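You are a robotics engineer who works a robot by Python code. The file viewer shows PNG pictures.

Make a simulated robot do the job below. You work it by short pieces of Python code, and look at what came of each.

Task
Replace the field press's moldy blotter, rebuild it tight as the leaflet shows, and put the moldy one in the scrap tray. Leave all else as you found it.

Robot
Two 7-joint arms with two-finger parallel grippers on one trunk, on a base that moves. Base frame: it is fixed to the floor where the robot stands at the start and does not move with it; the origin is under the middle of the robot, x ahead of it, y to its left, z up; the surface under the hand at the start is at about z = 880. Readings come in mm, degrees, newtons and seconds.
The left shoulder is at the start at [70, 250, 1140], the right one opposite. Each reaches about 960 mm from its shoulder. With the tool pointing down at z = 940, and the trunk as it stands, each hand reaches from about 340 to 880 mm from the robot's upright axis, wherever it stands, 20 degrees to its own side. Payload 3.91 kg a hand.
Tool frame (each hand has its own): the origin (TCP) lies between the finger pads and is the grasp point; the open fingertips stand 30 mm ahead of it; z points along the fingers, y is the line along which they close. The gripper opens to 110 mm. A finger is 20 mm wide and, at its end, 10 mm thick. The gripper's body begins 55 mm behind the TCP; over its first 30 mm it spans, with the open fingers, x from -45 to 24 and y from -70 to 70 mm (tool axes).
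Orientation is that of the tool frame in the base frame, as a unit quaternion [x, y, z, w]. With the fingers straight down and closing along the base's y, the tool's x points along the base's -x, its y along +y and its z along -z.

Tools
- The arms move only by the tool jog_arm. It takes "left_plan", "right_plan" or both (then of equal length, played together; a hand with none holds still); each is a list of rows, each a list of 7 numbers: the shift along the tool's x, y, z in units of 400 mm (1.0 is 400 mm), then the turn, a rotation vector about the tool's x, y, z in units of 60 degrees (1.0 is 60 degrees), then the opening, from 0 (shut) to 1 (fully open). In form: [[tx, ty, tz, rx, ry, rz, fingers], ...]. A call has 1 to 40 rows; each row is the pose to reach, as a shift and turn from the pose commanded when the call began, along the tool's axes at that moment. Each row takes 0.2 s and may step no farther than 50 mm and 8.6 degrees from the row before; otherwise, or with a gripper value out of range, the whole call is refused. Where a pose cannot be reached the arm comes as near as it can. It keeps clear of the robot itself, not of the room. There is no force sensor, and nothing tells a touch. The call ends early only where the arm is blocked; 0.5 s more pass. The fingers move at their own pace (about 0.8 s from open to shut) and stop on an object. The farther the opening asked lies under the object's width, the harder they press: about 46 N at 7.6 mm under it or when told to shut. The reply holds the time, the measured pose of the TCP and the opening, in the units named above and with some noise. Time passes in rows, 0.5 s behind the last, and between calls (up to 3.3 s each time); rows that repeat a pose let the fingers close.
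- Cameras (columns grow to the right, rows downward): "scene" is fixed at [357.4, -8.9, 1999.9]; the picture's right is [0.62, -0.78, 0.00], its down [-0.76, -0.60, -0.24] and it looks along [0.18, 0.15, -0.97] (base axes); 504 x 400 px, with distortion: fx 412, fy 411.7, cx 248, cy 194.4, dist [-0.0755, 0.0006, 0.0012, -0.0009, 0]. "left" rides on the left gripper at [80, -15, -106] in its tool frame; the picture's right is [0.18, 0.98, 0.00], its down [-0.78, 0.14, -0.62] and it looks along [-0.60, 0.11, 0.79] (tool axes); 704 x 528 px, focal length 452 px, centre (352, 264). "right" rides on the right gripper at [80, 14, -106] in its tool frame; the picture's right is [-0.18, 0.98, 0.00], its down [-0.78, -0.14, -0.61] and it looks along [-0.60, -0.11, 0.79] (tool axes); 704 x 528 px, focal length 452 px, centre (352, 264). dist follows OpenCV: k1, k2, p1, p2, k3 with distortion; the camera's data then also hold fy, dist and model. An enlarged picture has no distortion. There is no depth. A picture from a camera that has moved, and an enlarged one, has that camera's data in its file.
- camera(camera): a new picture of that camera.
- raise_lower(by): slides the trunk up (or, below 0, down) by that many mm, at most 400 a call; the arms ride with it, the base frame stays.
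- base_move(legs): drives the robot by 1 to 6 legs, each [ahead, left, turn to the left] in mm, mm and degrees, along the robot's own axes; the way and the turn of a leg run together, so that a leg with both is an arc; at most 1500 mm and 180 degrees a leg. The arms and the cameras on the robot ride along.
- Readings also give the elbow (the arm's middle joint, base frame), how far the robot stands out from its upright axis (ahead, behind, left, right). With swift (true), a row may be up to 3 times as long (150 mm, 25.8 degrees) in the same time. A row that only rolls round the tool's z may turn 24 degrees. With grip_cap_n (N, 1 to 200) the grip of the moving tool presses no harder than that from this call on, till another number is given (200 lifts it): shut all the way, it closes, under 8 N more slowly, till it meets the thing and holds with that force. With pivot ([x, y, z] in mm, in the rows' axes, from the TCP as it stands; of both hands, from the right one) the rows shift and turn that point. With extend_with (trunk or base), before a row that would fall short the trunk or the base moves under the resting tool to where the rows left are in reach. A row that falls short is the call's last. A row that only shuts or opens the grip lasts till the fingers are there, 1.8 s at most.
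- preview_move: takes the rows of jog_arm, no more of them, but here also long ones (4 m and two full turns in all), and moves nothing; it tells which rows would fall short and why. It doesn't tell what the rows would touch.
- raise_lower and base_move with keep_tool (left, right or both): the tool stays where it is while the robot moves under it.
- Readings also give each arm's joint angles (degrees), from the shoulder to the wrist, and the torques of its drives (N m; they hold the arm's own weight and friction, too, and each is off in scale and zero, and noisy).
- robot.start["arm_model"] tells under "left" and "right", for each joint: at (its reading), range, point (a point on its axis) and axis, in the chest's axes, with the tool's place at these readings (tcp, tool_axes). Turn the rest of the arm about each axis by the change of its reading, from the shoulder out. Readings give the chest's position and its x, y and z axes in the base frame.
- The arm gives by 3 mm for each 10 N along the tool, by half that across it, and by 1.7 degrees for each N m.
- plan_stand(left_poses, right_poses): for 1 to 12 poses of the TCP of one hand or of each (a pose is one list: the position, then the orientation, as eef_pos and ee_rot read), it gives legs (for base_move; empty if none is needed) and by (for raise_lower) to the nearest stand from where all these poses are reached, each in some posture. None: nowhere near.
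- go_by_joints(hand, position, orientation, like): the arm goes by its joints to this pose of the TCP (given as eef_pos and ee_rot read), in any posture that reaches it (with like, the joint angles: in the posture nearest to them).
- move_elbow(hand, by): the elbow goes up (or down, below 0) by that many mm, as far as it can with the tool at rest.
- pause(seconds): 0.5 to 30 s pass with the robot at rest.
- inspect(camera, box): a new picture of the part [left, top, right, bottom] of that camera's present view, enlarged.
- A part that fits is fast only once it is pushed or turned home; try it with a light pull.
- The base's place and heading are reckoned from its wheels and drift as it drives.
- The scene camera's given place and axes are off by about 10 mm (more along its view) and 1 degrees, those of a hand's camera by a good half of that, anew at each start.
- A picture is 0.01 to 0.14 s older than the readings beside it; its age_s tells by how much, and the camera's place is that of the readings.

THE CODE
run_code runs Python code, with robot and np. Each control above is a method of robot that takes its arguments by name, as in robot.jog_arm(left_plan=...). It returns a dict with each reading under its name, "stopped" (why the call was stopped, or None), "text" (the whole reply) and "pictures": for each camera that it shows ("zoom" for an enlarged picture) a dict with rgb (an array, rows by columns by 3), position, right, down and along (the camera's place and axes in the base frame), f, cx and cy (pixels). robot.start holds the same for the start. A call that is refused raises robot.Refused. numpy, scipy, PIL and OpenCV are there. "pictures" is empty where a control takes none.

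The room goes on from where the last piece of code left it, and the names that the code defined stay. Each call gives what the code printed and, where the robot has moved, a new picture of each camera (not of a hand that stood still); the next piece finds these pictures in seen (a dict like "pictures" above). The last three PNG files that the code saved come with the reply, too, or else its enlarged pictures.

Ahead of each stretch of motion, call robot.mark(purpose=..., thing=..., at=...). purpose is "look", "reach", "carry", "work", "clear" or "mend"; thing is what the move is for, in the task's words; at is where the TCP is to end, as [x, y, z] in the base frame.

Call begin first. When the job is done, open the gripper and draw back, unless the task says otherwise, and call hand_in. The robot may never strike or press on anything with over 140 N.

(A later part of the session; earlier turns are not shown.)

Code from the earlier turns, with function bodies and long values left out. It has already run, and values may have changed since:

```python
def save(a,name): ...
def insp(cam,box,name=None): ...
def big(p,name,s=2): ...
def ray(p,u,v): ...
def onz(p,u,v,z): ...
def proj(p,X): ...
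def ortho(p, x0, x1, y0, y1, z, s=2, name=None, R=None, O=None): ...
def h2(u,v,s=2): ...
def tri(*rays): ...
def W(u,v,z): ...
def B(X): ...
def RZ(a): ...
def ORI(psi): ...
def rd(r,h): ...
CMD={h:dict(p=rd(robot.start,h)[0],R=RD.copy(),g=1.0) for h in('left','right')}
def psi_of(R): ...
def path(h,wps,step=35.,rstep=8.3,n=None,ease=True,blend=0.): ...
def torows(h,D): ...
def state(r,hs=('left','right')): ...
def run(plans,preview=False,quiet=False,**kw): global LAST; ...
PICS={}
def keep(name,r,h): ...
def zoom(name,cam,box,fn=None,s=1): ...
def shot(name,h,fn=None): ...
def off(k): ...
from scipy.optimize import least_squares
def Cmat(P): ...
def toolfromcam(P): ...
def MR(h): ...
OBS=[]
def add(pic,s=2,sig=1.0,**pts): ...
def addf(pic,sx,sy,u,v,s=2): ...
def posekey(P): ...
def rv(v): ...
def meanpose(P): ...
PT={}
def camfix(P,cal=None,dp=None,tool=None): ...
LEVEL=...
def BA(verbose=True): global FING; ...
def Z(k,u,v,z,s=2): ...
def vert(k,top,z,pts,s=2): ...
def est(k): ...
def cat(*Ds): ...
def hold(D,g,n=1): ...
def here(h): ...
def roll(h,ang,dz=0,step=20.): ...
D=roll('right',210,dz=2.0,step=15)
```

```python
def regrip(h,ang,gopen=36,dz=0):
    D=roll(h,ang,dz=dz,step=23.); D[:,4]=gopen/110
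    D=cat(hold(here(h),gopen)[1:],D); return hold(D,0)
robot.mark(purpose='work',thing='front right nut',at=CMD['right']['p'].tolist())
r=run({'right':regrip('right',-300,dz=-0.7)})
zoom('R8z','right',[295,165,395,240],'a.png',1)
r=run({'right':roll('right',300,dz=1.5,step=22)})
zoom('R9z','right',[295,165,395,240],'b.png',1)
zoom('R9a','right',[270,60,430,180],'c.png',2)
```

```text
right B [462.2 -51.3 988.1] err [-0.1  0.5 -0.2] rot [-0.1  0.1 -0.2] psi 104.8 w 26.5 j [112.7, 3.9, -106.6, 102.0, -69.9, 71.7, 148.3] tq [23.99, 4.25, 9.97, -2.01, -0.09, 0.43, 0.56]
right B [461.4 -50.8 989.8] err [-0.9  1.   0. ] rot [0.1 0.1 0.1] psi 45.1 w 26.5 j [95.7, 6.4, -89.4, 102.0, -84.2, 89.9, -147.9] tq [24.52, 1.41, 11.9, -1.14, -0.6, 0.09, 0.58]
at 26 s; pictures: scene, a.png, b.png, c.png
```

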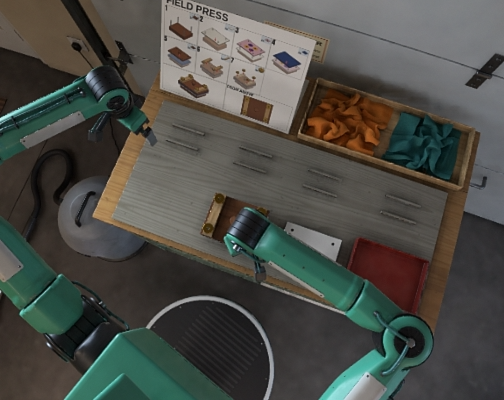

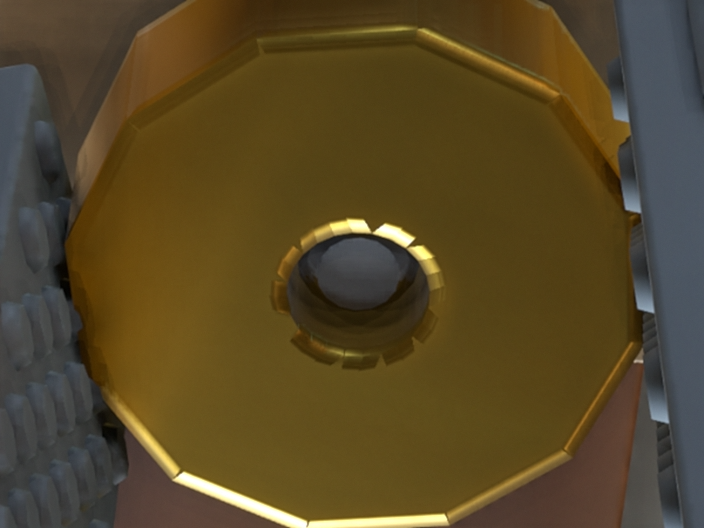

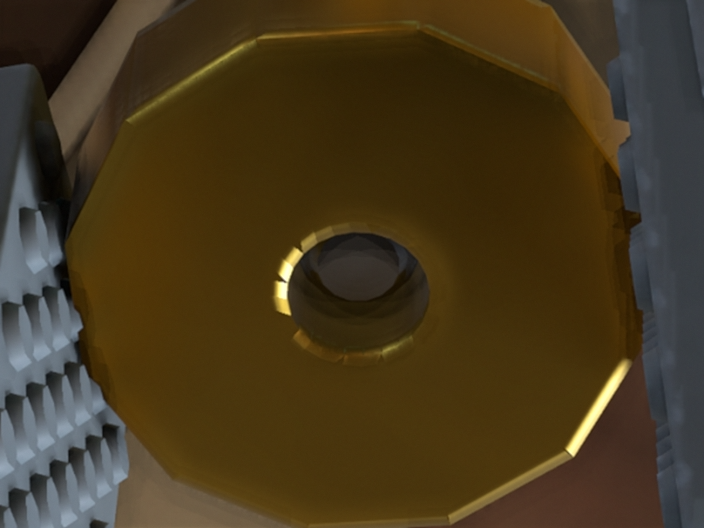

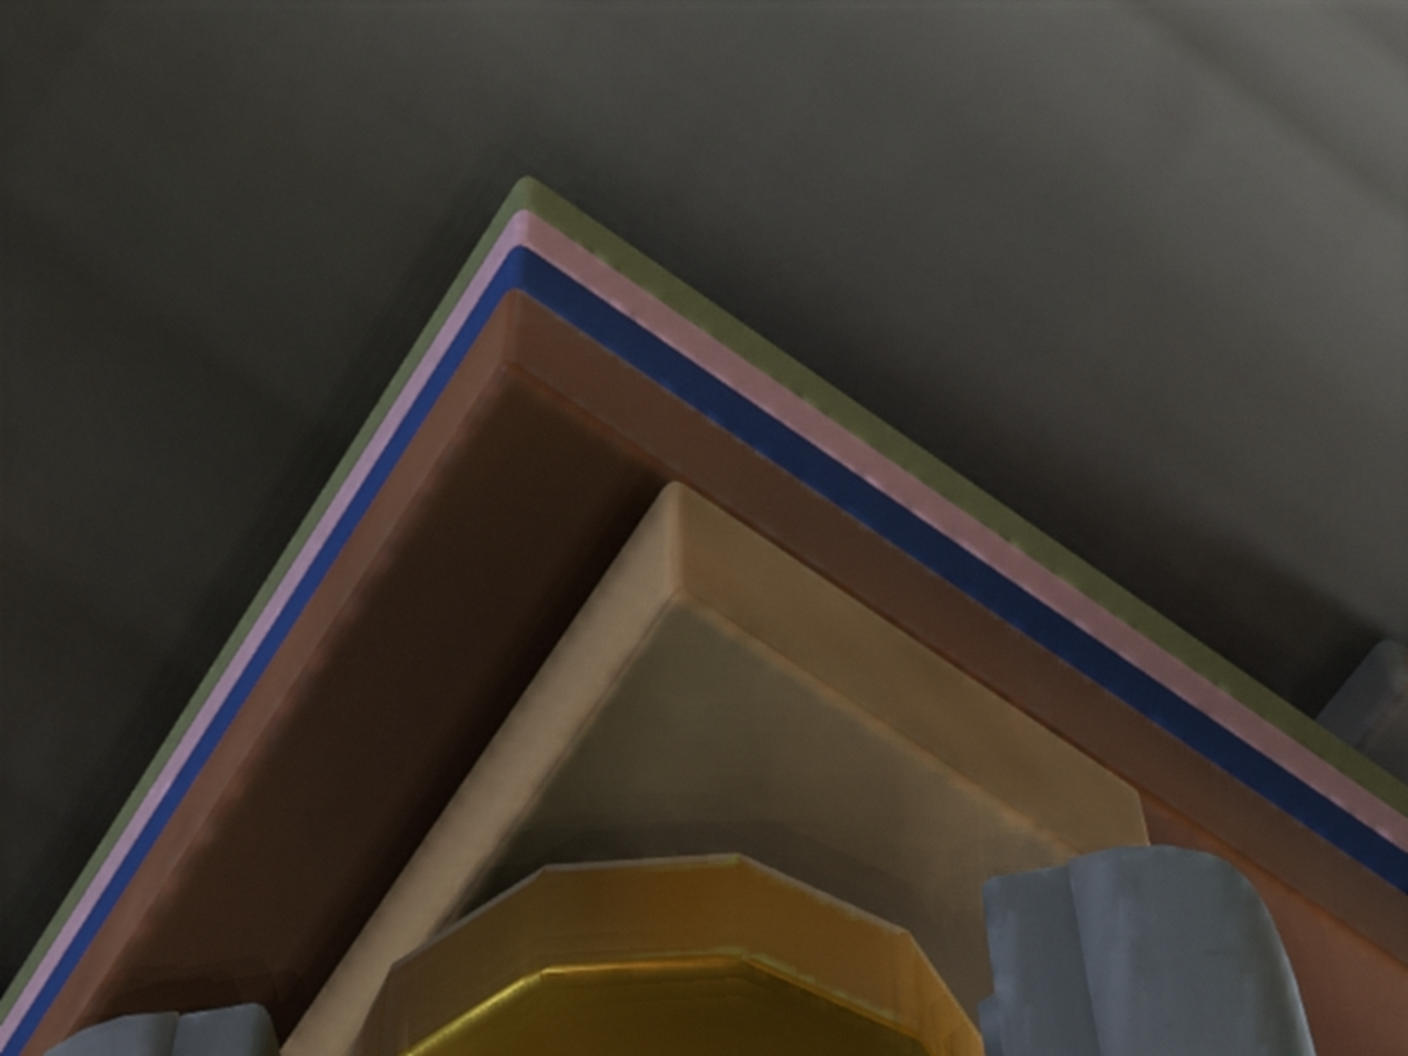

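```python
def stroke(h,back,fwd,dz0,dz1,g=36):
    D1=regrip(h,back,gopen=g,dz=dz0)
    n=int(np.ceil(abs(fwd)/22.5))+1; v=np.ones(n); v[0]=v[-1]=.5; t=np.cumsum(v)/v.sum()
    D2=np.tile(D1[-1],(n,1)); D2[:,3]+=t*fwd; D2[:,2]+=t*dz1
    return cat(D1,D2)
D=stroke('right',-315,330,-1.2,2.0); print(len(D))
r=run({'right':D})
zoom('R10z','right',[295,165,395,240],'a.png',1)
```

```text
33
right B [462.1 -51.  990.3] err [-0.2  0.8 -0.3] rot [-0.1  0.1  0.1] psi 60.1 w 26.4 j [95.5, 6.3, -89.1, 102.0, -84.5, 90.3, -162.9] tq [24.79, 3.31, 11.0, -0.63, -0.27, 1.17, 0.56]
at 33 s; pictures: scene, right, a.png
```

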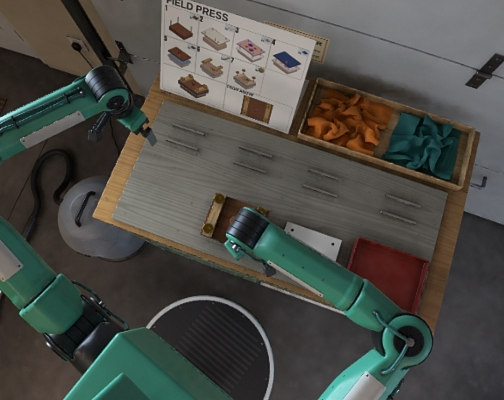

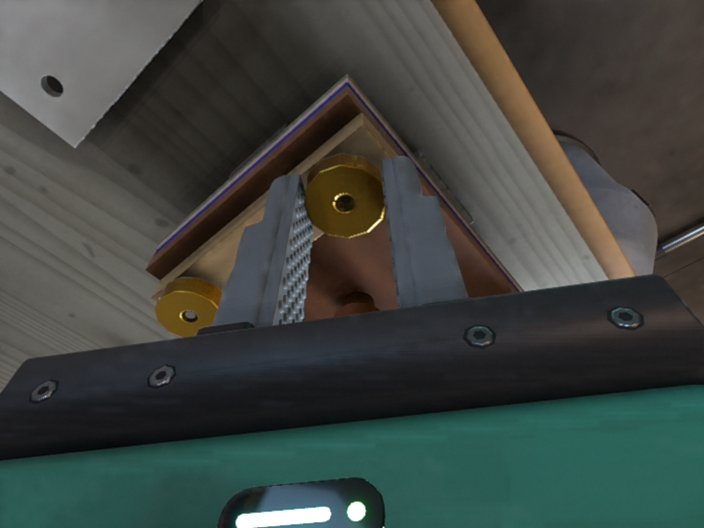

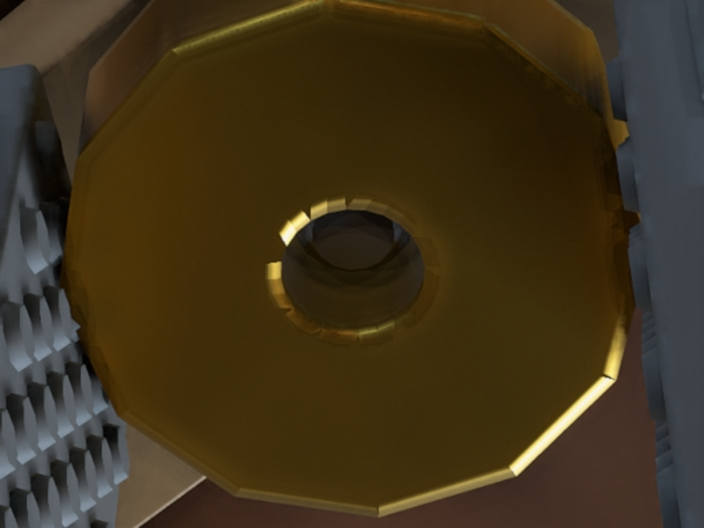

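```python
def nutview(h,name,fn='a.png'):
    box=[295,165,395,240] if h=='right' else [305,170,405,245]
    P=zoom(name,h,box); a=(255*(P['rgb']/255.)**0.6).astype(np.uint8); save(a,fn); return a
r=run({'right':stroke('right',-330,330,-3.0,2.0)})
nutview('right','R11z');
```

```text
right B [462.4 -52.9 989.5] err [ 0.1 -1.1 -0.1] rot [0.1 0.3 0.1] psi 60.1 w 25.3 j [94.8, 6.4, -88.6, 101.8, -84.7, 90.7, -163.1] tq [25.22, 3.35, 11.24, -1.33, -0.69, 0.48, 0.55]
at 41 s; pictures: scene, a.png
```

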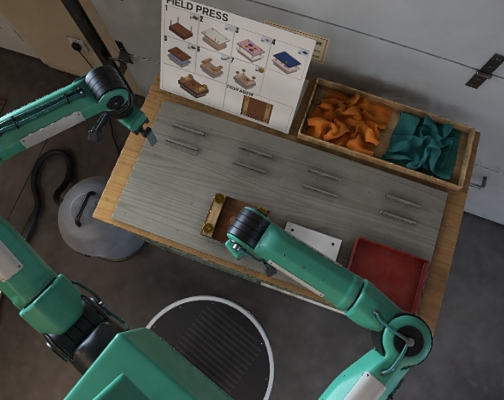

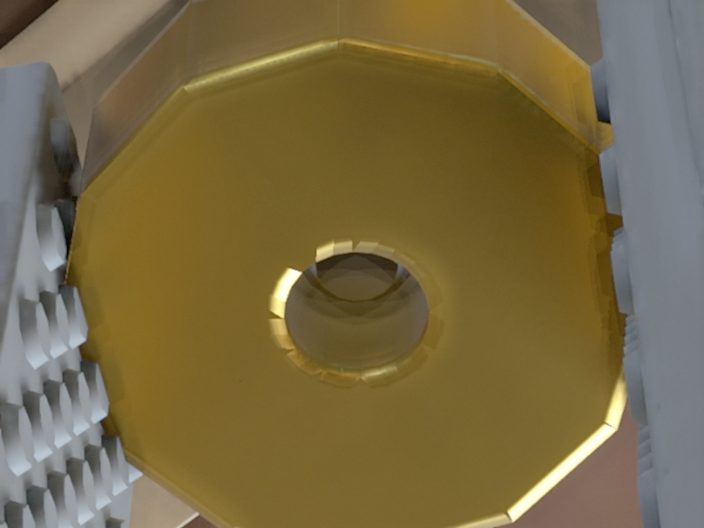

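```python
r=run({'right':stroke('right',-330,330,-1.1,2.0)})
nutview('right','R12z');
```

```text
right B [461.9 -50.9 990.4] err [-0.4  0.9 -0.1] rot [0.  0.3 0.1] psi 60.1 w 26.5 j [94.7, 6.4, -88.6, 102.1, -85.1, 90.7, -162.8] tq [25.22, 1.61, 10.99, -0.33, -0.22, 0.39, 0.6]
at 50 s; pictures: scene, a.png
```

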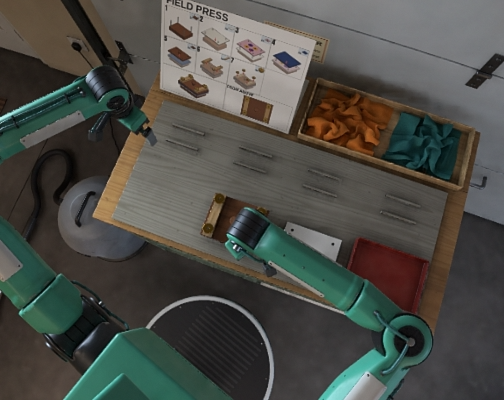

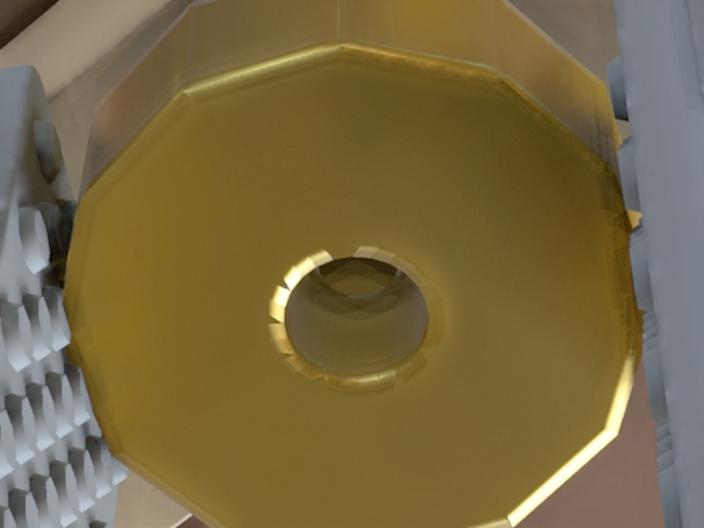

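```python
r=run({'right':stroke('right',-330,330,-1.1,2.0)})
nutview('right','R13z');
```

```text
right B [462.  -52.1 990.7] err [-0.3 -0.3 -0.7] rot [0.  0.3 0.4] psi 60.4 w 26.5 j [94.5, 6.3, -88.0, 101.8, -84.9, 91.4, -163.1] tq [24.68, 1.53, 11.26, -0.28, -0.14, 0.43, 0.57]
at 58 s; pictures: scene, a.png
```

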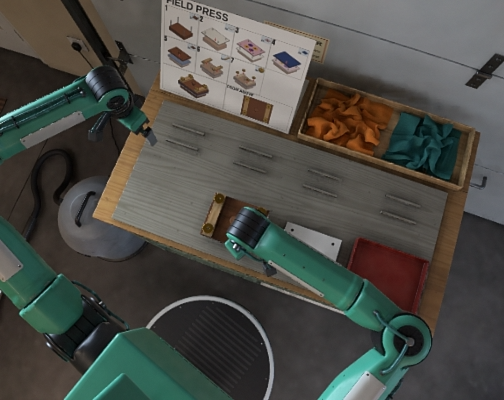

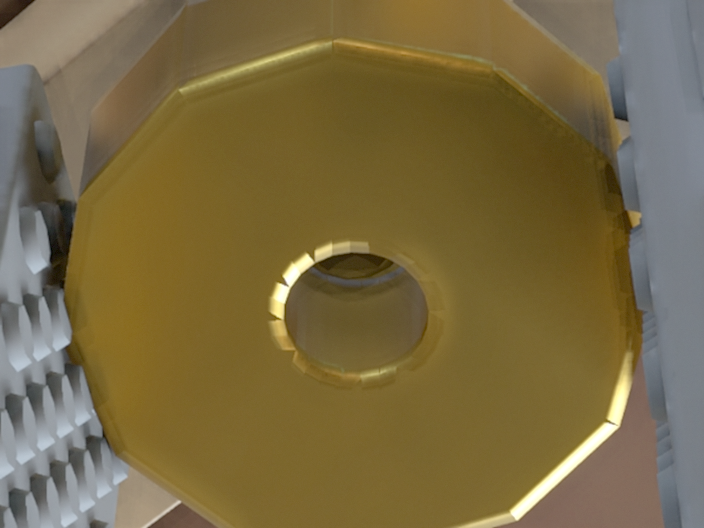

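```python
shot('R13','right','b.png')
r=run({'right':path('right',[(CMD['right']['p']+[0,0,4],0,None)],step=3)})
nutview('right','R14z'); shot('R14','right')
a=PICS['R13']['rgb'][40:330,100:560];b=PICS['R14']['rgb'][40:330,100:560]
save(np.concatenate([a,b],1),'b.png')
```

```text
right B [462.  -52.2 995. ] err [-0.3 -0.4 -0.4] rot [0.1 0.3 0.1] psi 60.1 w 26.5 j [94.8, 6.4, -87.7, 101.8, -84.6, 91.7, -163.0] tq [25.07, 2.59, 11.48, -0.06, -0.2, 0.39, 0.62]
at 58 s; pictures: scene, right, a.png, b.png
```

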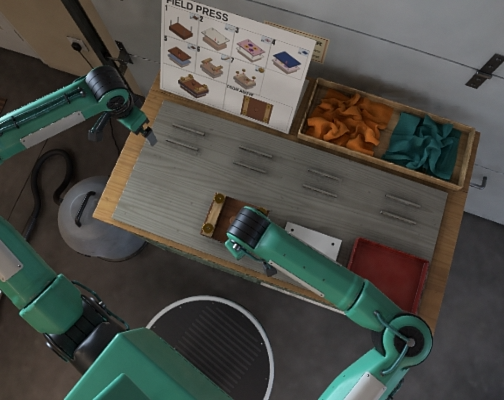

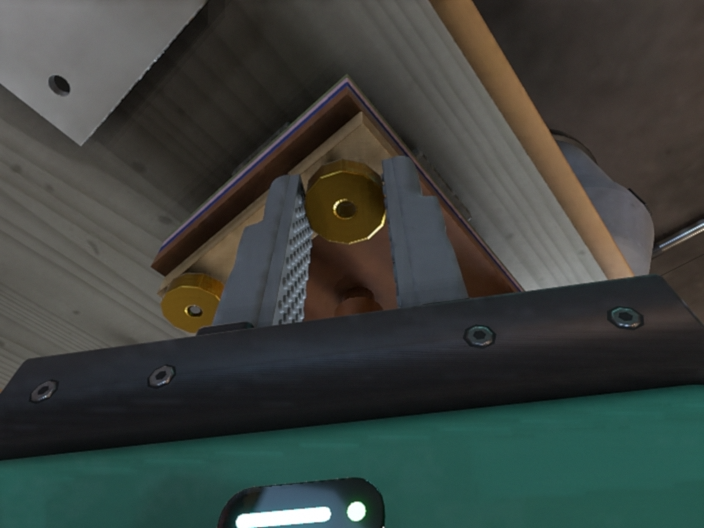

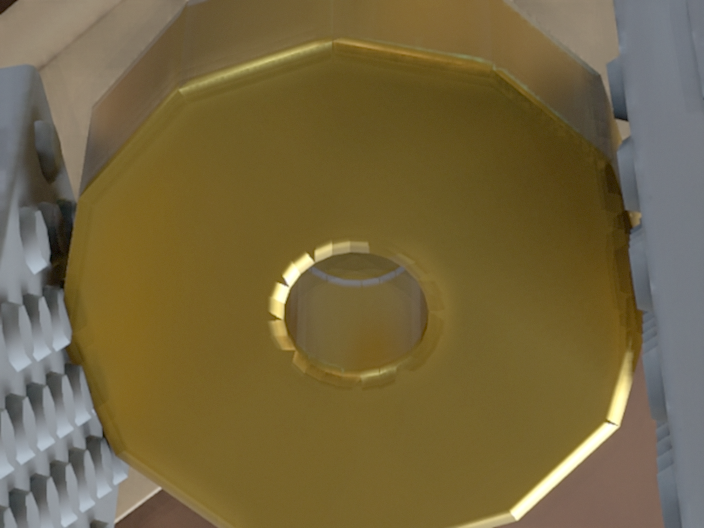

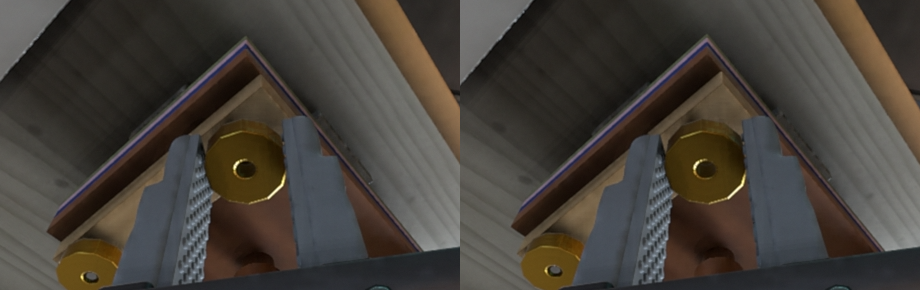

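```python
for z in (878,882,886):
    print(z,Z('R3a',447,308,z),Z('R7b',650,492,z),Z('R7b',833,708,z),Z('R7b',300,677,z),Z('R7b',147,622,z),'|',Z('R1b',1166,269,z),Z('zr',556,628,z),'|',Z('zr',1294,409,z),Z('zr',1376,353,z),'|',Z('R3c',1024,287,z),Z('R4b',316,927,z))
def nutfit(k,pts,s=1,R0=13.9):
    # centre of the nut's top face in the tool frame, from its corners
    Q=camfix(PICS[k]);p,R=Q['T']
    def f(x):
        q=np.array([R.T@((lambda o,d:o+d*((x[2]-(R.T@(o-p))[2])/(R.T@d)[2]))(*ray(Q,(u+.5)/s,(v+.5)/s))-p) for u,v in pts])
        return np.hypot(*(q[:,:2]-x[:2]).T)-R0
    return least_squares(f,[0,0,19.]).x
print(nutfit('R4a',[(690,511),(808,548),(883,637),(897,743),(853,839),(764,906),(655,922),(550,890),(473,815),(445,711),(477,608),(568,533)],2))
print(nutfit('R14z',[(334,39),(496,64),(618,424),(513,520),(178,90),(108,452),(77,198)]))
```

```text
878 [580.1 -70.6 878. ] [ 569.3 -101.3  878. ] [586.2 -71.8 878. ] [ 618.1 -126.3  878. ] [ 620.1 -143.4  878. ] | [ 579.  -290.3  878. ] [ 581.8 -287.4  878. ] | [ 612.4 -140.   878. ] [ 610.1 -123.   878. ] | [643.3   2.9 878. ] [612.9  23.6 878. ]
882 [578.7 -71.6 882. ] [ 566.1 -101.1  882. ] [582.7 -72.2 882. ] [ 614.1 -125.7  882. ] [ 616.1 -142.5  882. ] | [ 578.5 -287.8  882. ] [ 580.5 -285.9  882. ] | [ 610.9 -140.2  882. ] [ 608.5 -123.4  882. ] | [640.9   0.9 882. ] [610.4  21.1 882. ]
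886 [577.2 -72.5 886. ] [ 563. -101.  886.] [579.3 -72.6 886. ] [ 610.1 -125.1  886. ] [ 612.  -141.6  886. ] | [ 578.1 -285.3  886. ] [ 579.3 -284.4  886. ] | [ 609.3 -140.4  886. ] [ 607.  -123.7  886. ] | [638.5  -1.2 886. ] [607.9  18.5 886. ]
[ 0.8 -0.4 35. ]
[ 1.   0.1 16.8]
at 58 s; pictures: none, as the robot has not moved
```

```python
add('R3a',k1=(447,308),sig=2);add('R7b',k1=(833,708),k2=(147,622),k3=(300,677),sig=2);add('zr',k2=(1294,409),k3=(1376,353),k4=(556,628),sig=1.5);add('R1b',k4=(1166,269),sig=1.5)
add('R7b',bBL=(195,210),cBL=(358,460))
add('zs',k1=(206,74),sig=1);add('zp',k1=(873,279),sig=1)
LEVEL.append(['k1','k2','k3','k4'])
BA()
```

```text
left [0.0, 0.0, 0.0, 0.0, 0.0, 0.0] +- [4.0, 4.0, 4.0, 0.5, 0.5, 0.5]
right [-4.17, 0.71, -4.76, 0.3, 0.29, 0.06] +- [0.5, 0.36, 0.41, 0.14, 0.12, 0.06]
scene [-1.3, 0.95, 25.77, 0.77, -1.42, 0.36] +- [6.43, 6.46, 4.13, 0.33, 0.34, 0.13]
fing [-0.22, 0.84] cost 166.57939459908084 231
right [0.2, -0.14, -0.02, -0.02, -0.01, -0.0]
right [-0.25, -0.66, 0.17, -0.02, 0.0, 0.02]
right [-0.07, 0.26, -0.25, 0.06, 0.02, -0.03]
right [0.13, 0.48, -0.35, -0.0, -0.02, -0.02]
right [-0.2, 0.33, 0.22, 0.01, 0.01, -0.07]
right [0.19, -0.32, 0.21, -0.03, 0.01, 0.07]
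bBL [ 541.1 -145.   907.6] [0.4 0.4 1.1]
bBR [ 541.  -261.   907.6] [0.6 0.6 1.1]
bFL [ 456.9 -144.9  907.6] [0.4 0.4 1.1]
bFR [ 456.9 -261.2  907.6] [0.5 0.7 1.1]
cBL [ 558.8 -125.   907.7] [0.5 0.4 1.1]
cBR [ 559.  -280.7  907.6] [0.7 0.7 1.1]
cFL [ 439.  -125.2  907.6] [0.4 0.4 1.1]
cFR [ 439.1 -281.   907.6] [0.5 0.8 1.1]
k1 [575.2 -73.8 891.2] [0.6 0.6 1.5]
k2 [ 607.1 -140.7  891.2] [0.9 0.5 1.5]
k3 [ 605.  -124.5  891.2] [0.8 0.6 1.5]
k4 [ 577.5 -282.1  891.2] [0.8 0.8 1.5]
knob [504.    7.9 962.8] [0.5 0.7 1.1]
nBL [546.5  65.8 965.8] [0.6 1.  0.9]
nBR [546.2 -50.9 965.8] [0.4 0.5 0.9]
nFL [461.7  65.7 965.8] [0.6 0.8 0.9]
nFR [461.6 -50.9 965.8] [0.4 0.4 0.9]
rIB [563.5 -38.9 951.6] [0.5 0.6 1. ]
rOB [563.9 -62.4 951.6] [0.4 0.5 1. ]
rOF [443.8 -62.5 951.5] [0.5 0.4 1. ]
tBL [564.5  85.7 939.4] [0.7 1.1 1.2]
tBR [564.  -70.4 939.4] [0.5 0.5 1.2]
tFL [443.9  85.8 939.4] [0.8 1.  1.2]
tFR [443.8 -70.5 939.4] [0.5 0.4 1.2]
res ('zs', 'k1', 103.25) [-35.9 -40.6]
res ('zp', 'k1', 436.75) [0.7 2.4]
at 58 s; pictures: none, as the robot has not moved
```

```python
OBS[:]=[o for o in OBS if not(o[0]=='zs' and o[1]=='k1')]
BA(False)
PARK={'FR':(610,-190),'BR':(610,-115)}
robot.mark(purpose='carry',thing='front right nut',at=W(*PARK['FR'],922).tolist())
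c=B(CMD['right']['p'])
D=path('right',[(W(c[0],c[1],1020),0,None),(W(600,-180,1005),0,None),(W(*PARK['FR'],960),0,None),(W(*PARK['FR'],926),0,None)],step=28,blend=0.5)
D=cat(D,[np.r_[W(*PARK['FR'],923.5),0,0]],[np.r_[W(*PARK['FR'],921.5),0,0]])
r=run({'right':D}); shot('R15','right'); print(est('R15'))
zoom('R15a','right',[230,100,470,280],'a.png',1);
```

```text
right B [ 511.2 -100.6 1014.8] err [-98.8  89.4  93.3] rot [-0.1  0.2 -0.4] psi 59.6 w 26.5 j [88.2, 9.2, -78.2, 95.3, -90.6, 101.7, -172.3] tq [27.12, 1.76, 11.43, 0.58, -0.13, 0.34, 0.53]
(array([ 511.3, -100.9, 1014. ]), np.float64(59.71175031737235), array([-0.3, -0.1]))
at 60 s; pictures: scene, right, a.png
```

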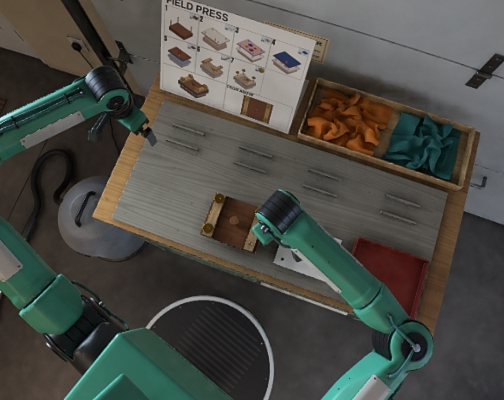

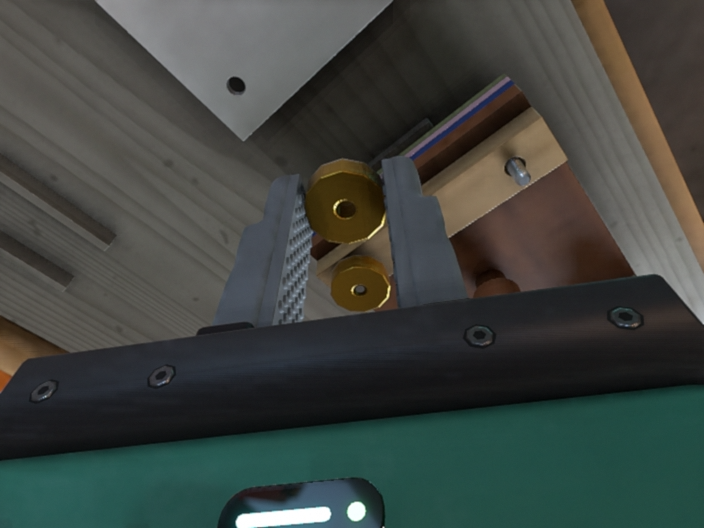

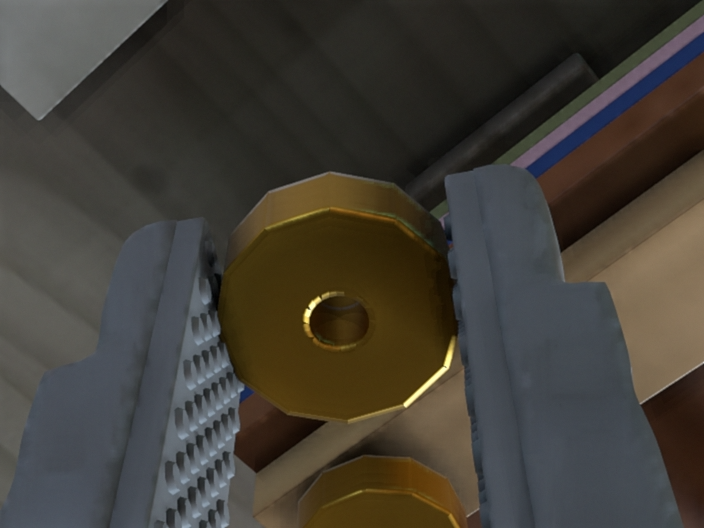

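```python
print(r['text']); print(r['stopped']); print(np.c_[B(D[:,:3])])
zoom('R15b','right',[460,110,580,200],'a.png',2);
```

```text
time_s: 60.1
left_eef_pos: [495.5, 504.3, 1071.1]
left_ee_rot: [0.001, 1.0, -0.001, 0.0]
left_gripper_width: 110.1
left_joint angles: [-17.0, 115.7, 16.5, 103.6, 113.4, -82.3, 19.6]
left_joint torques: [11.34, 16.91, 10.07, -2.86, 0.15, -0.02, -0.05]
left_elbow: [140.0, 608.9, 1304.1]
right_eef_pos: [516.7, 66.8, 1014.8]
right_ee_rot: [-0.63, 0.777, 0.0, -0.002]
right_gripper_width: 26.5
right_joint angles: [88.2, 9.2, -78.2, 95.3, -90.6, 101.7, -172.3]
right_joint torques: [27.12, 1.76, 11.43, 0.58, -0.13, 0.34, 0.53]
right_elbow: [468.7, -294.2, 1131.0]
right hand out of reach, approached as far as the arm can: row 5 (row 5: joint 7 at its end (1 is at the shoulder); short by 28.0 mm and 1.0 degrees)
right joints allow a turn about the tool's z of: [340.0, 0.0]
trunk travel left (down, up): [-575.0, 365.0]
robot x, y, heading: [-3.7, 4.1, -0.1]
stands out: [578.0, 290.0, 692.0, 357.0]
chest position: [4.6, 2.7, 1139.0]
chest axes: [[1.0, 0.0, -0.0034], [0.0, 1.0, -0.0018], [0.0034, 0.0018, 1.0]]
None
[[ 462.6  -52.  1009.9]
 [ 474.9  -63.5 1018.6]
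 [ 494.6  -81.9 1016.5]
 [ 514.3 -100.2 1014.3]
 [ 534.  -118.6 1012.2]
 [ 553.8 -136.9 1010. ]
 [ 573.5 -155.3 1007.9]
 [ 593.  -173.5 1005.4]
 [ 603.7 -183.7  988.1]
 [ 609.  -189.   962.3]
 [ 610.  -190.   935.5]
 [ 610.  -190.   926. ]
 [ 610.  -190.   923.5]
 [ 610.  -190.   921.5]]
at 60 s; pictures: a.png
```

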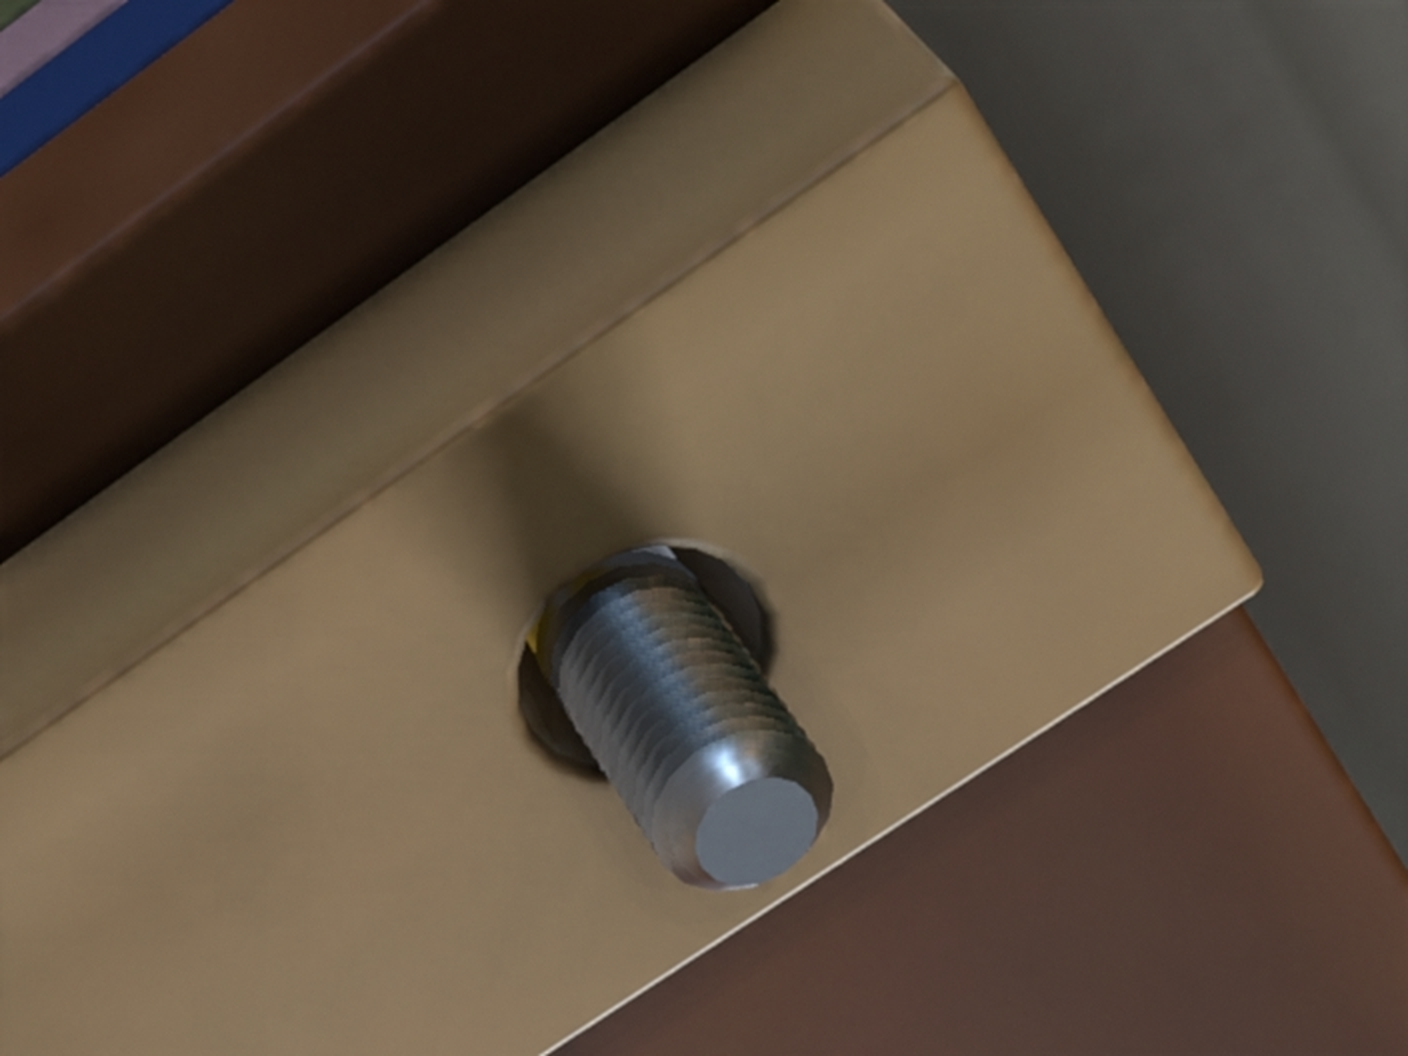

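```python
_run0=run
def run(plans,preview=False,quiet=False,**kw):
    args={h+'_plan':torows(h,D) for h,D in plans.items()}
    t=robot.preview_move(**args)['text']
    if preview: print(t); return
    if 'every row is in reach' not in t: raise RuntimeError(t)
    r=_run0(plans,quiet=quiet,**kw)
    if 'out of reach' in r['text'] or r['stopped']: print(r['text']); raise RuntimeError('fell short')
    return r
CMD['right']['p']=W(511.3,-100.8,1014.6); CMD['right']['R']=ORI(59.65)
D=path('right',[(W(600,-180,1000),-45,None),(W(*PARK['FR'],960),-14.65,None),(W(*PARK['FR'],926),0,None)],step=28,blend=0.5)
D=cat(D,[np.r_[W(*PARK['FR'],923.5),-59.65,0]],[np.r_[W(*PARK['FR'],921.8),-59.65,0]])
r=run({'right':D}); shot('R15','right'); print(est('R15'))
zoom('R15a','right',[230,100,470,280],'a.png',1);
```

```text
right B [ 612.3 -191.2  923. ] err [ 2.3 -1.2  1.2] rot [ 0.   0.  -0.1] psi -0.1 w 26.5 j [83.7, 12.3, -84.6, 77.7, -97.0, 92.5, -133.3] tq [28.1, 0.12, 10.08, 1.64, -0.24, 0.08, 0.62]
(array([ 612. , -191.1,  922.8]), np.float64(-0.032179756809153304), array([-0., -0.]))
at 63 s; pictures: scene, right, a.png
```

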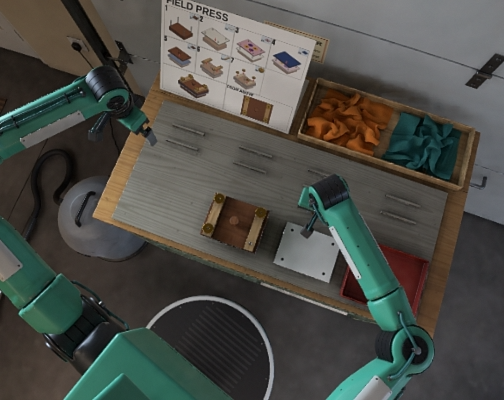

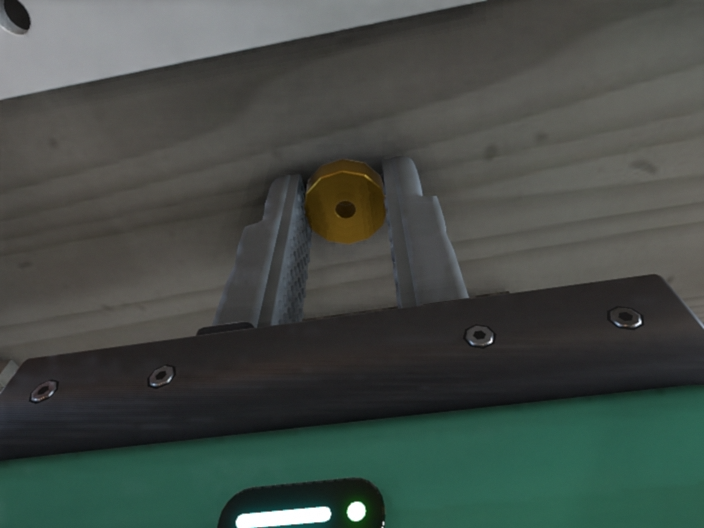

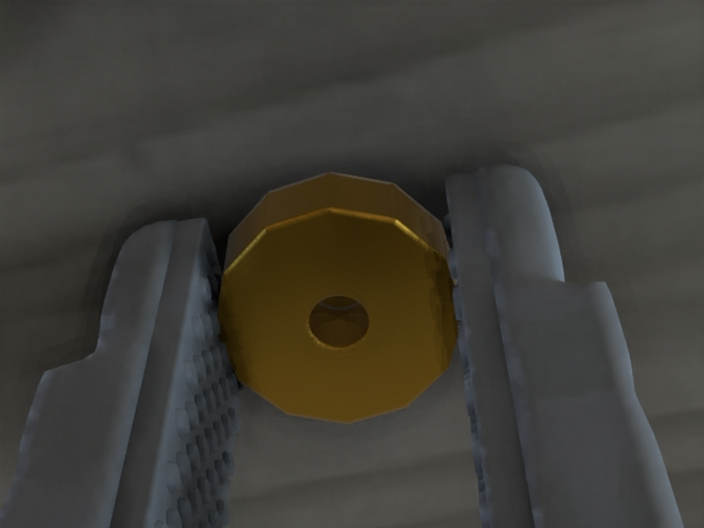

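```python
CMD['right']['p']+=W(1.8,-1,0.7)
D=hold(path('right',[(CMD['right']['p']+[0,0,-1.2],0,None)],n=1),40)
r=run({'right':D}); shot('R16','right'); print(est('R16'))
zoom('R16a','right',[230,100,470,280],'a.png',1);
for k,q in (('k2',(491,151)),('k3',(541,138))): print(k,B(PT[k]),Z('R15',*q,891,1))
print(B(PT['bBR']),Z('R15',14,13,907.6,1))
```

```text
right B [ 611.9 -190.1  921. ] err [ 0.1  0.9 -0.3] rot [ 0.   0.  -0.1] psi -0.1 w 40.3 j [83.6, 12.1, -84.7, 77.6, -97.0, 92.4, -133.4] tq [27.64, 1.11, 10.0, 1.6, -0.34, 0.18, 0.6]
(array([ 611.1, -190.1,  920.9]), np.float64(-0.048681631599389874), array([-0.1, -0. ]))
k2 [ 607.5 -140.8  890.5] [ 606.6 -140.6  891. ]
k3 [ 605.3 -124.5  890.5] [ 604.9 -124.5  891. ]
[ 541.  -261.1  907.5] [ 540.6 -260.2  907.6]
at 64 s; pictures: scene, right, a.png
```

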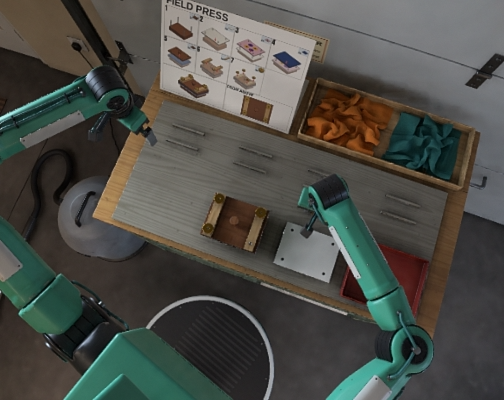

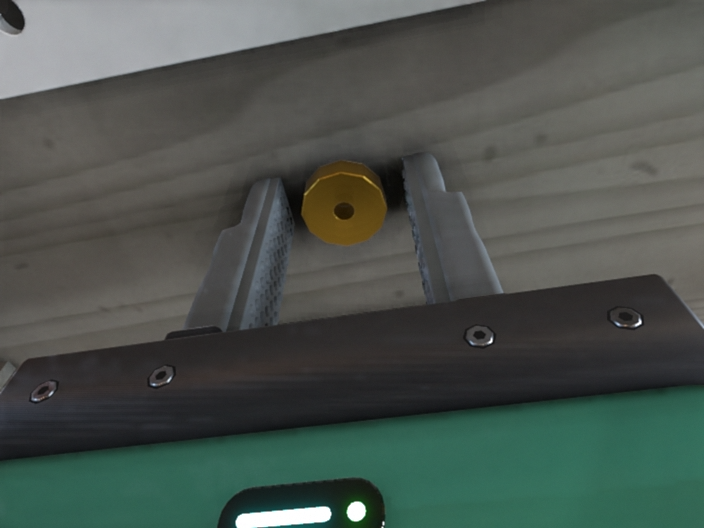

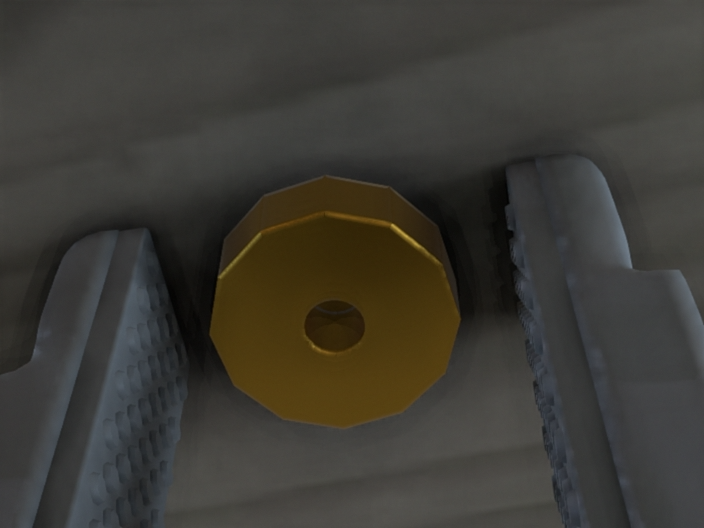

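```python
PARK['FR']=(612.0,-190.6)
def psi(h): return psi_of(CMD[h]['R'])
def cb(h): return B(CMD[h]['p'])
def sync(h,k,gain=0.6):
    p,R=camfix(PICS[k])['T']; CMD[h]['p']+=gain*(p-CMD[h]['p'])
robot.mark(purpose='reach',thing='back right nut',at=W(546.2,-50.9,985).tolist())
c=cb('right')
D=path('right',[(W(c[0],c[1],965),0,None),(W(595,-160,1015),-60,None),(W(548,-55,1015),-195,None),(W(546.2,-50.9,1003),-20,None)],step=35,rstep=20,blend=0.4)
r=run({'right':D},swift=True); shot('R17','right'); print(est('R17'))
zoom('R17a','right',[230,60,470,240],'a.png',2)
Q=camfix(PICS['R17a']);print({k:proj(Q,PT[k])*2 for k in('nBR','tBR','rOB')})
```

```text
right B [ 546.6  -48.3 1003.8] err [0.4 2.6 0.8] rot [ 0.   0.2 -0.4] psi 84.6 w 40.4 j [90.4, 1.1, -82.3, 84.9, -90.4, 97.6, 160.7] tq [27.07, 1.38, 10.93, 0.79, -0.28, 0.41, 0.57]
(array([ 546. ,  -48.9, 1003.6]), np.float64(84.6690418168177), array([-0.2,  0. ]))
{'nBR': array([666.9, 690.1]), 'tBR': array([329. , 315.2]), 'rOB': array([354.4, 500.4])}
at 67 s; pictures: scene, right, a.png
```

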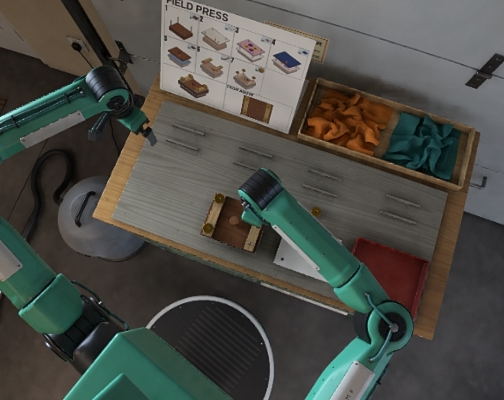

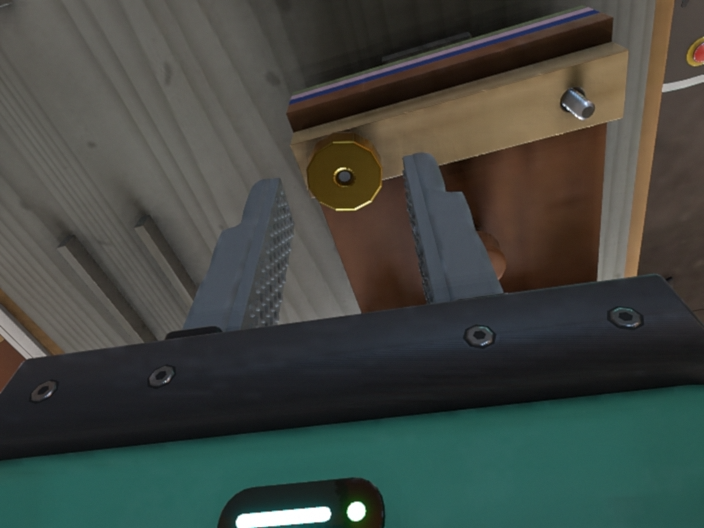

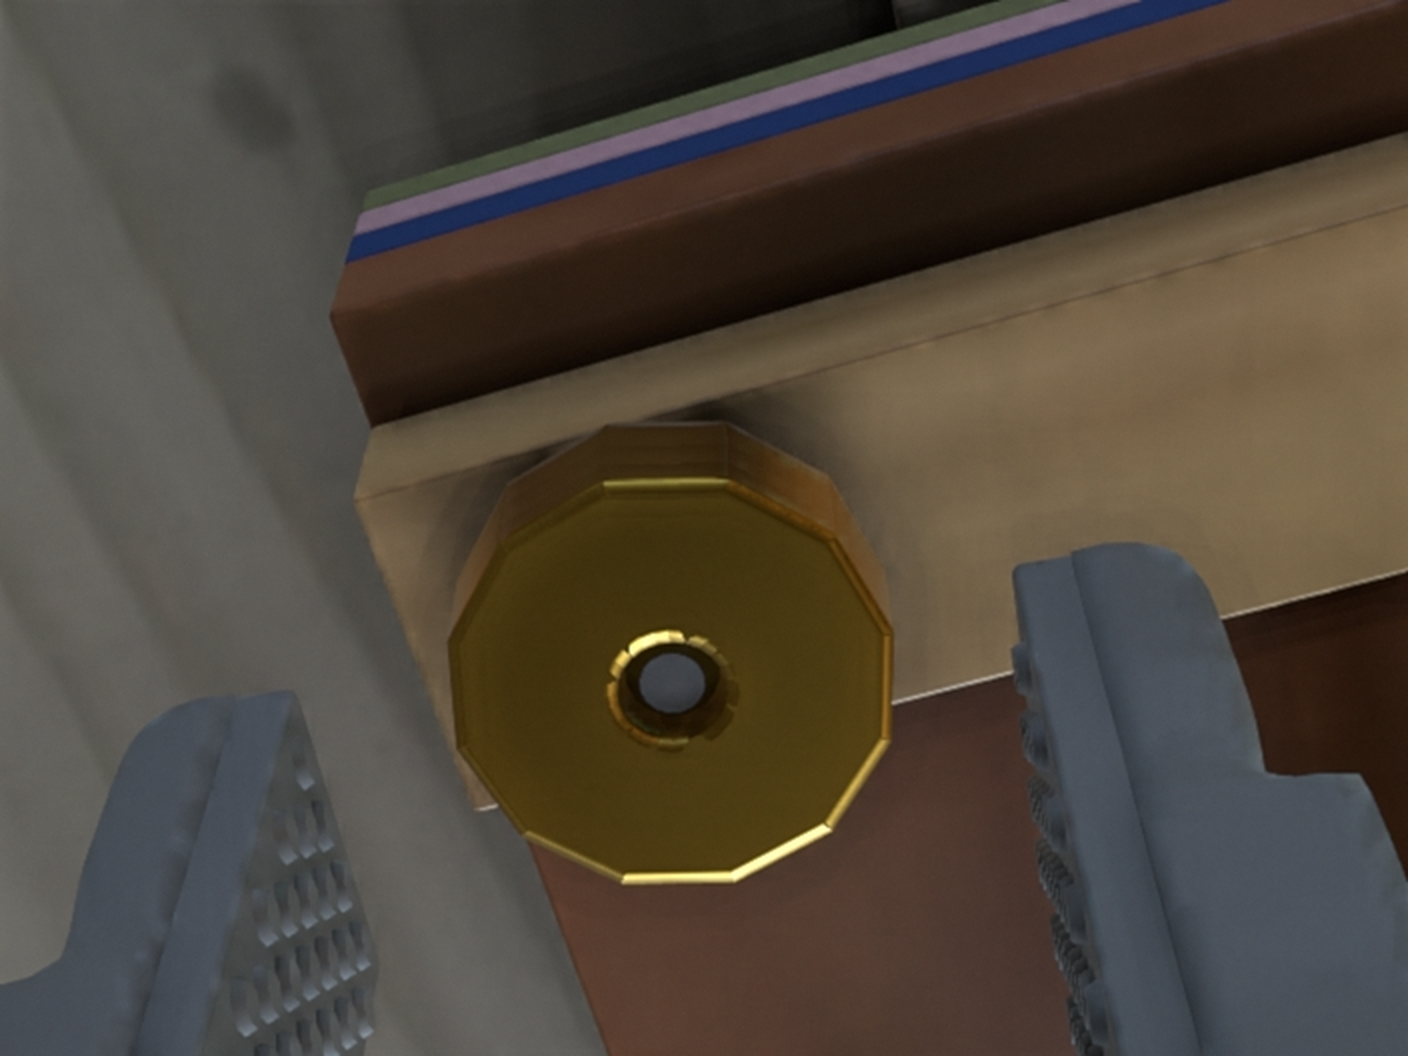

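```python
def unscrew(h,shift,thing,ang=320,n=6):
    c=CMD[h]
    r=run({h:hold(path(h,[(c['p']+shift,0,37)],step=10),0)})
    robot.mark(purpose='work',thing=thing,at=(c['p']+[0,0,5]).tolist())
    r=run({h:roll(h,ang,dz=1.0,step=22)})
    ims=[nutview(h,'tmp')[::2,::2]]
    for i in range(n-1):
        r=run({h:stroke(h,-ang,ang,-0.3,1.2 if i<n-2 else 2.0)})
        ims.append(nutview(h,'tmp')[::2,::2])
    while len(ims)<6: ims.append(ims[-1]*0)
    save(np.concatenate([np.concatenate(ims[:3],1),np.concatenate(ims[3:6],1)],0),'b.png')
unscrew('right',W(0.1,-2.0,-18.2),'back right nut')
r=run({'right':path('right',[(CMD['right']['p']+[0,0,3],0,None)],step=3)})
nutview('right','R18z');
```

```text
right B [546.1 -52.  984.7] err [-0.2  0.9 -0.1] rot [-0.  -0.2 -0.3] psi 84.7 w 26.5 j [89.0, 1.6, -83.5, 85.6, -91.8, 96.2, 160.7] tq [26.79, 1.01, 10.95, 0.51, -0.25, 0.5, 0.54]
right B [546.9 -51.6 985.8] err [0.6 1.3 0. ] rot [-0.2 -0.1 -0.2] psi 44.8 w 26.5 j [90.7, 1.7, -85.4, 85.5, -90.0, 94.7, -159.5] tq [26.4, 1.86, 11.55, -0.1, -0.31, 0.11, 0.55]
right B [546.9 -51.4 987.5] err [0.6 1.5 0.8] rot [ 0.1  0.1 -0.3] psi 44.7 w 26.1 j [90.8, 1.6, -85.3, 85.2, -89.7, 94.7, -159.6] tq [27.31, 0.91, 11.11, 0.07, -0.36, 0.12, 0.55]
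right B [546.8 -51.3 988. ] err [0.5 1.6 0.4] rot [ 0.2  0.1 -0.2] psi 44.8 w 24.9 j [90.8, 1.8, -85.2, 85.5, -89.7, 94.6, -159.5] tq [28.13, 1.96, 12.24, 1.31, 0.1, 0.46, 0.54]
right B [546.8 -51.7 988.9] err [0.5 1.2 0.4] rot [0.3 0.1 0. ] psi 45.0 w 25.0 j [90.7, 1.8, -85.1, 85.4, -89.9, 94.7, -159.7] tq [26.87, 1.08, 10.94, 1.14, 0.13, 0.63, 0.55]
right B [547.8 -51.5 990.2] err [1.5 1.4 0.8] rot [-0.1  0.3 -0.1] psi 44.9 w 24.9 j [90.3, 1.5, -84.4, 85.0, -90.0, 95.6, -160.0] tq [27.77, 0.86, 11.31, -0.01, -0.43, 0.02, 0.55]
right B [546.1 -51.7 991.4] err [-0.2  1.2  0.3] rot [ 0.1 -0.1 -0.2] psi 44.8 w 25.0 j [90.6, 1.7, -84.7, 85.6, -90.0, 95.2, -159.5] tq [27.12, 1.47, 11.12, 1.08, -0.09, 0.4, 0.59]
right B [546.6 -50.5 993.8] err [ 0.3  2.4 -0.3] rot [ 0.1  0.  -0.3] psi 44.7 w 25.0 j [90.8, 1.6, -84.6, 85.3, -89.9, 95.3, -159.4] tq [26.94, 1.21, 11.06, 0.37, -0.2, 0.35, 0.57]
at 113 s; pictures: scene, right, b.png, a.png
```

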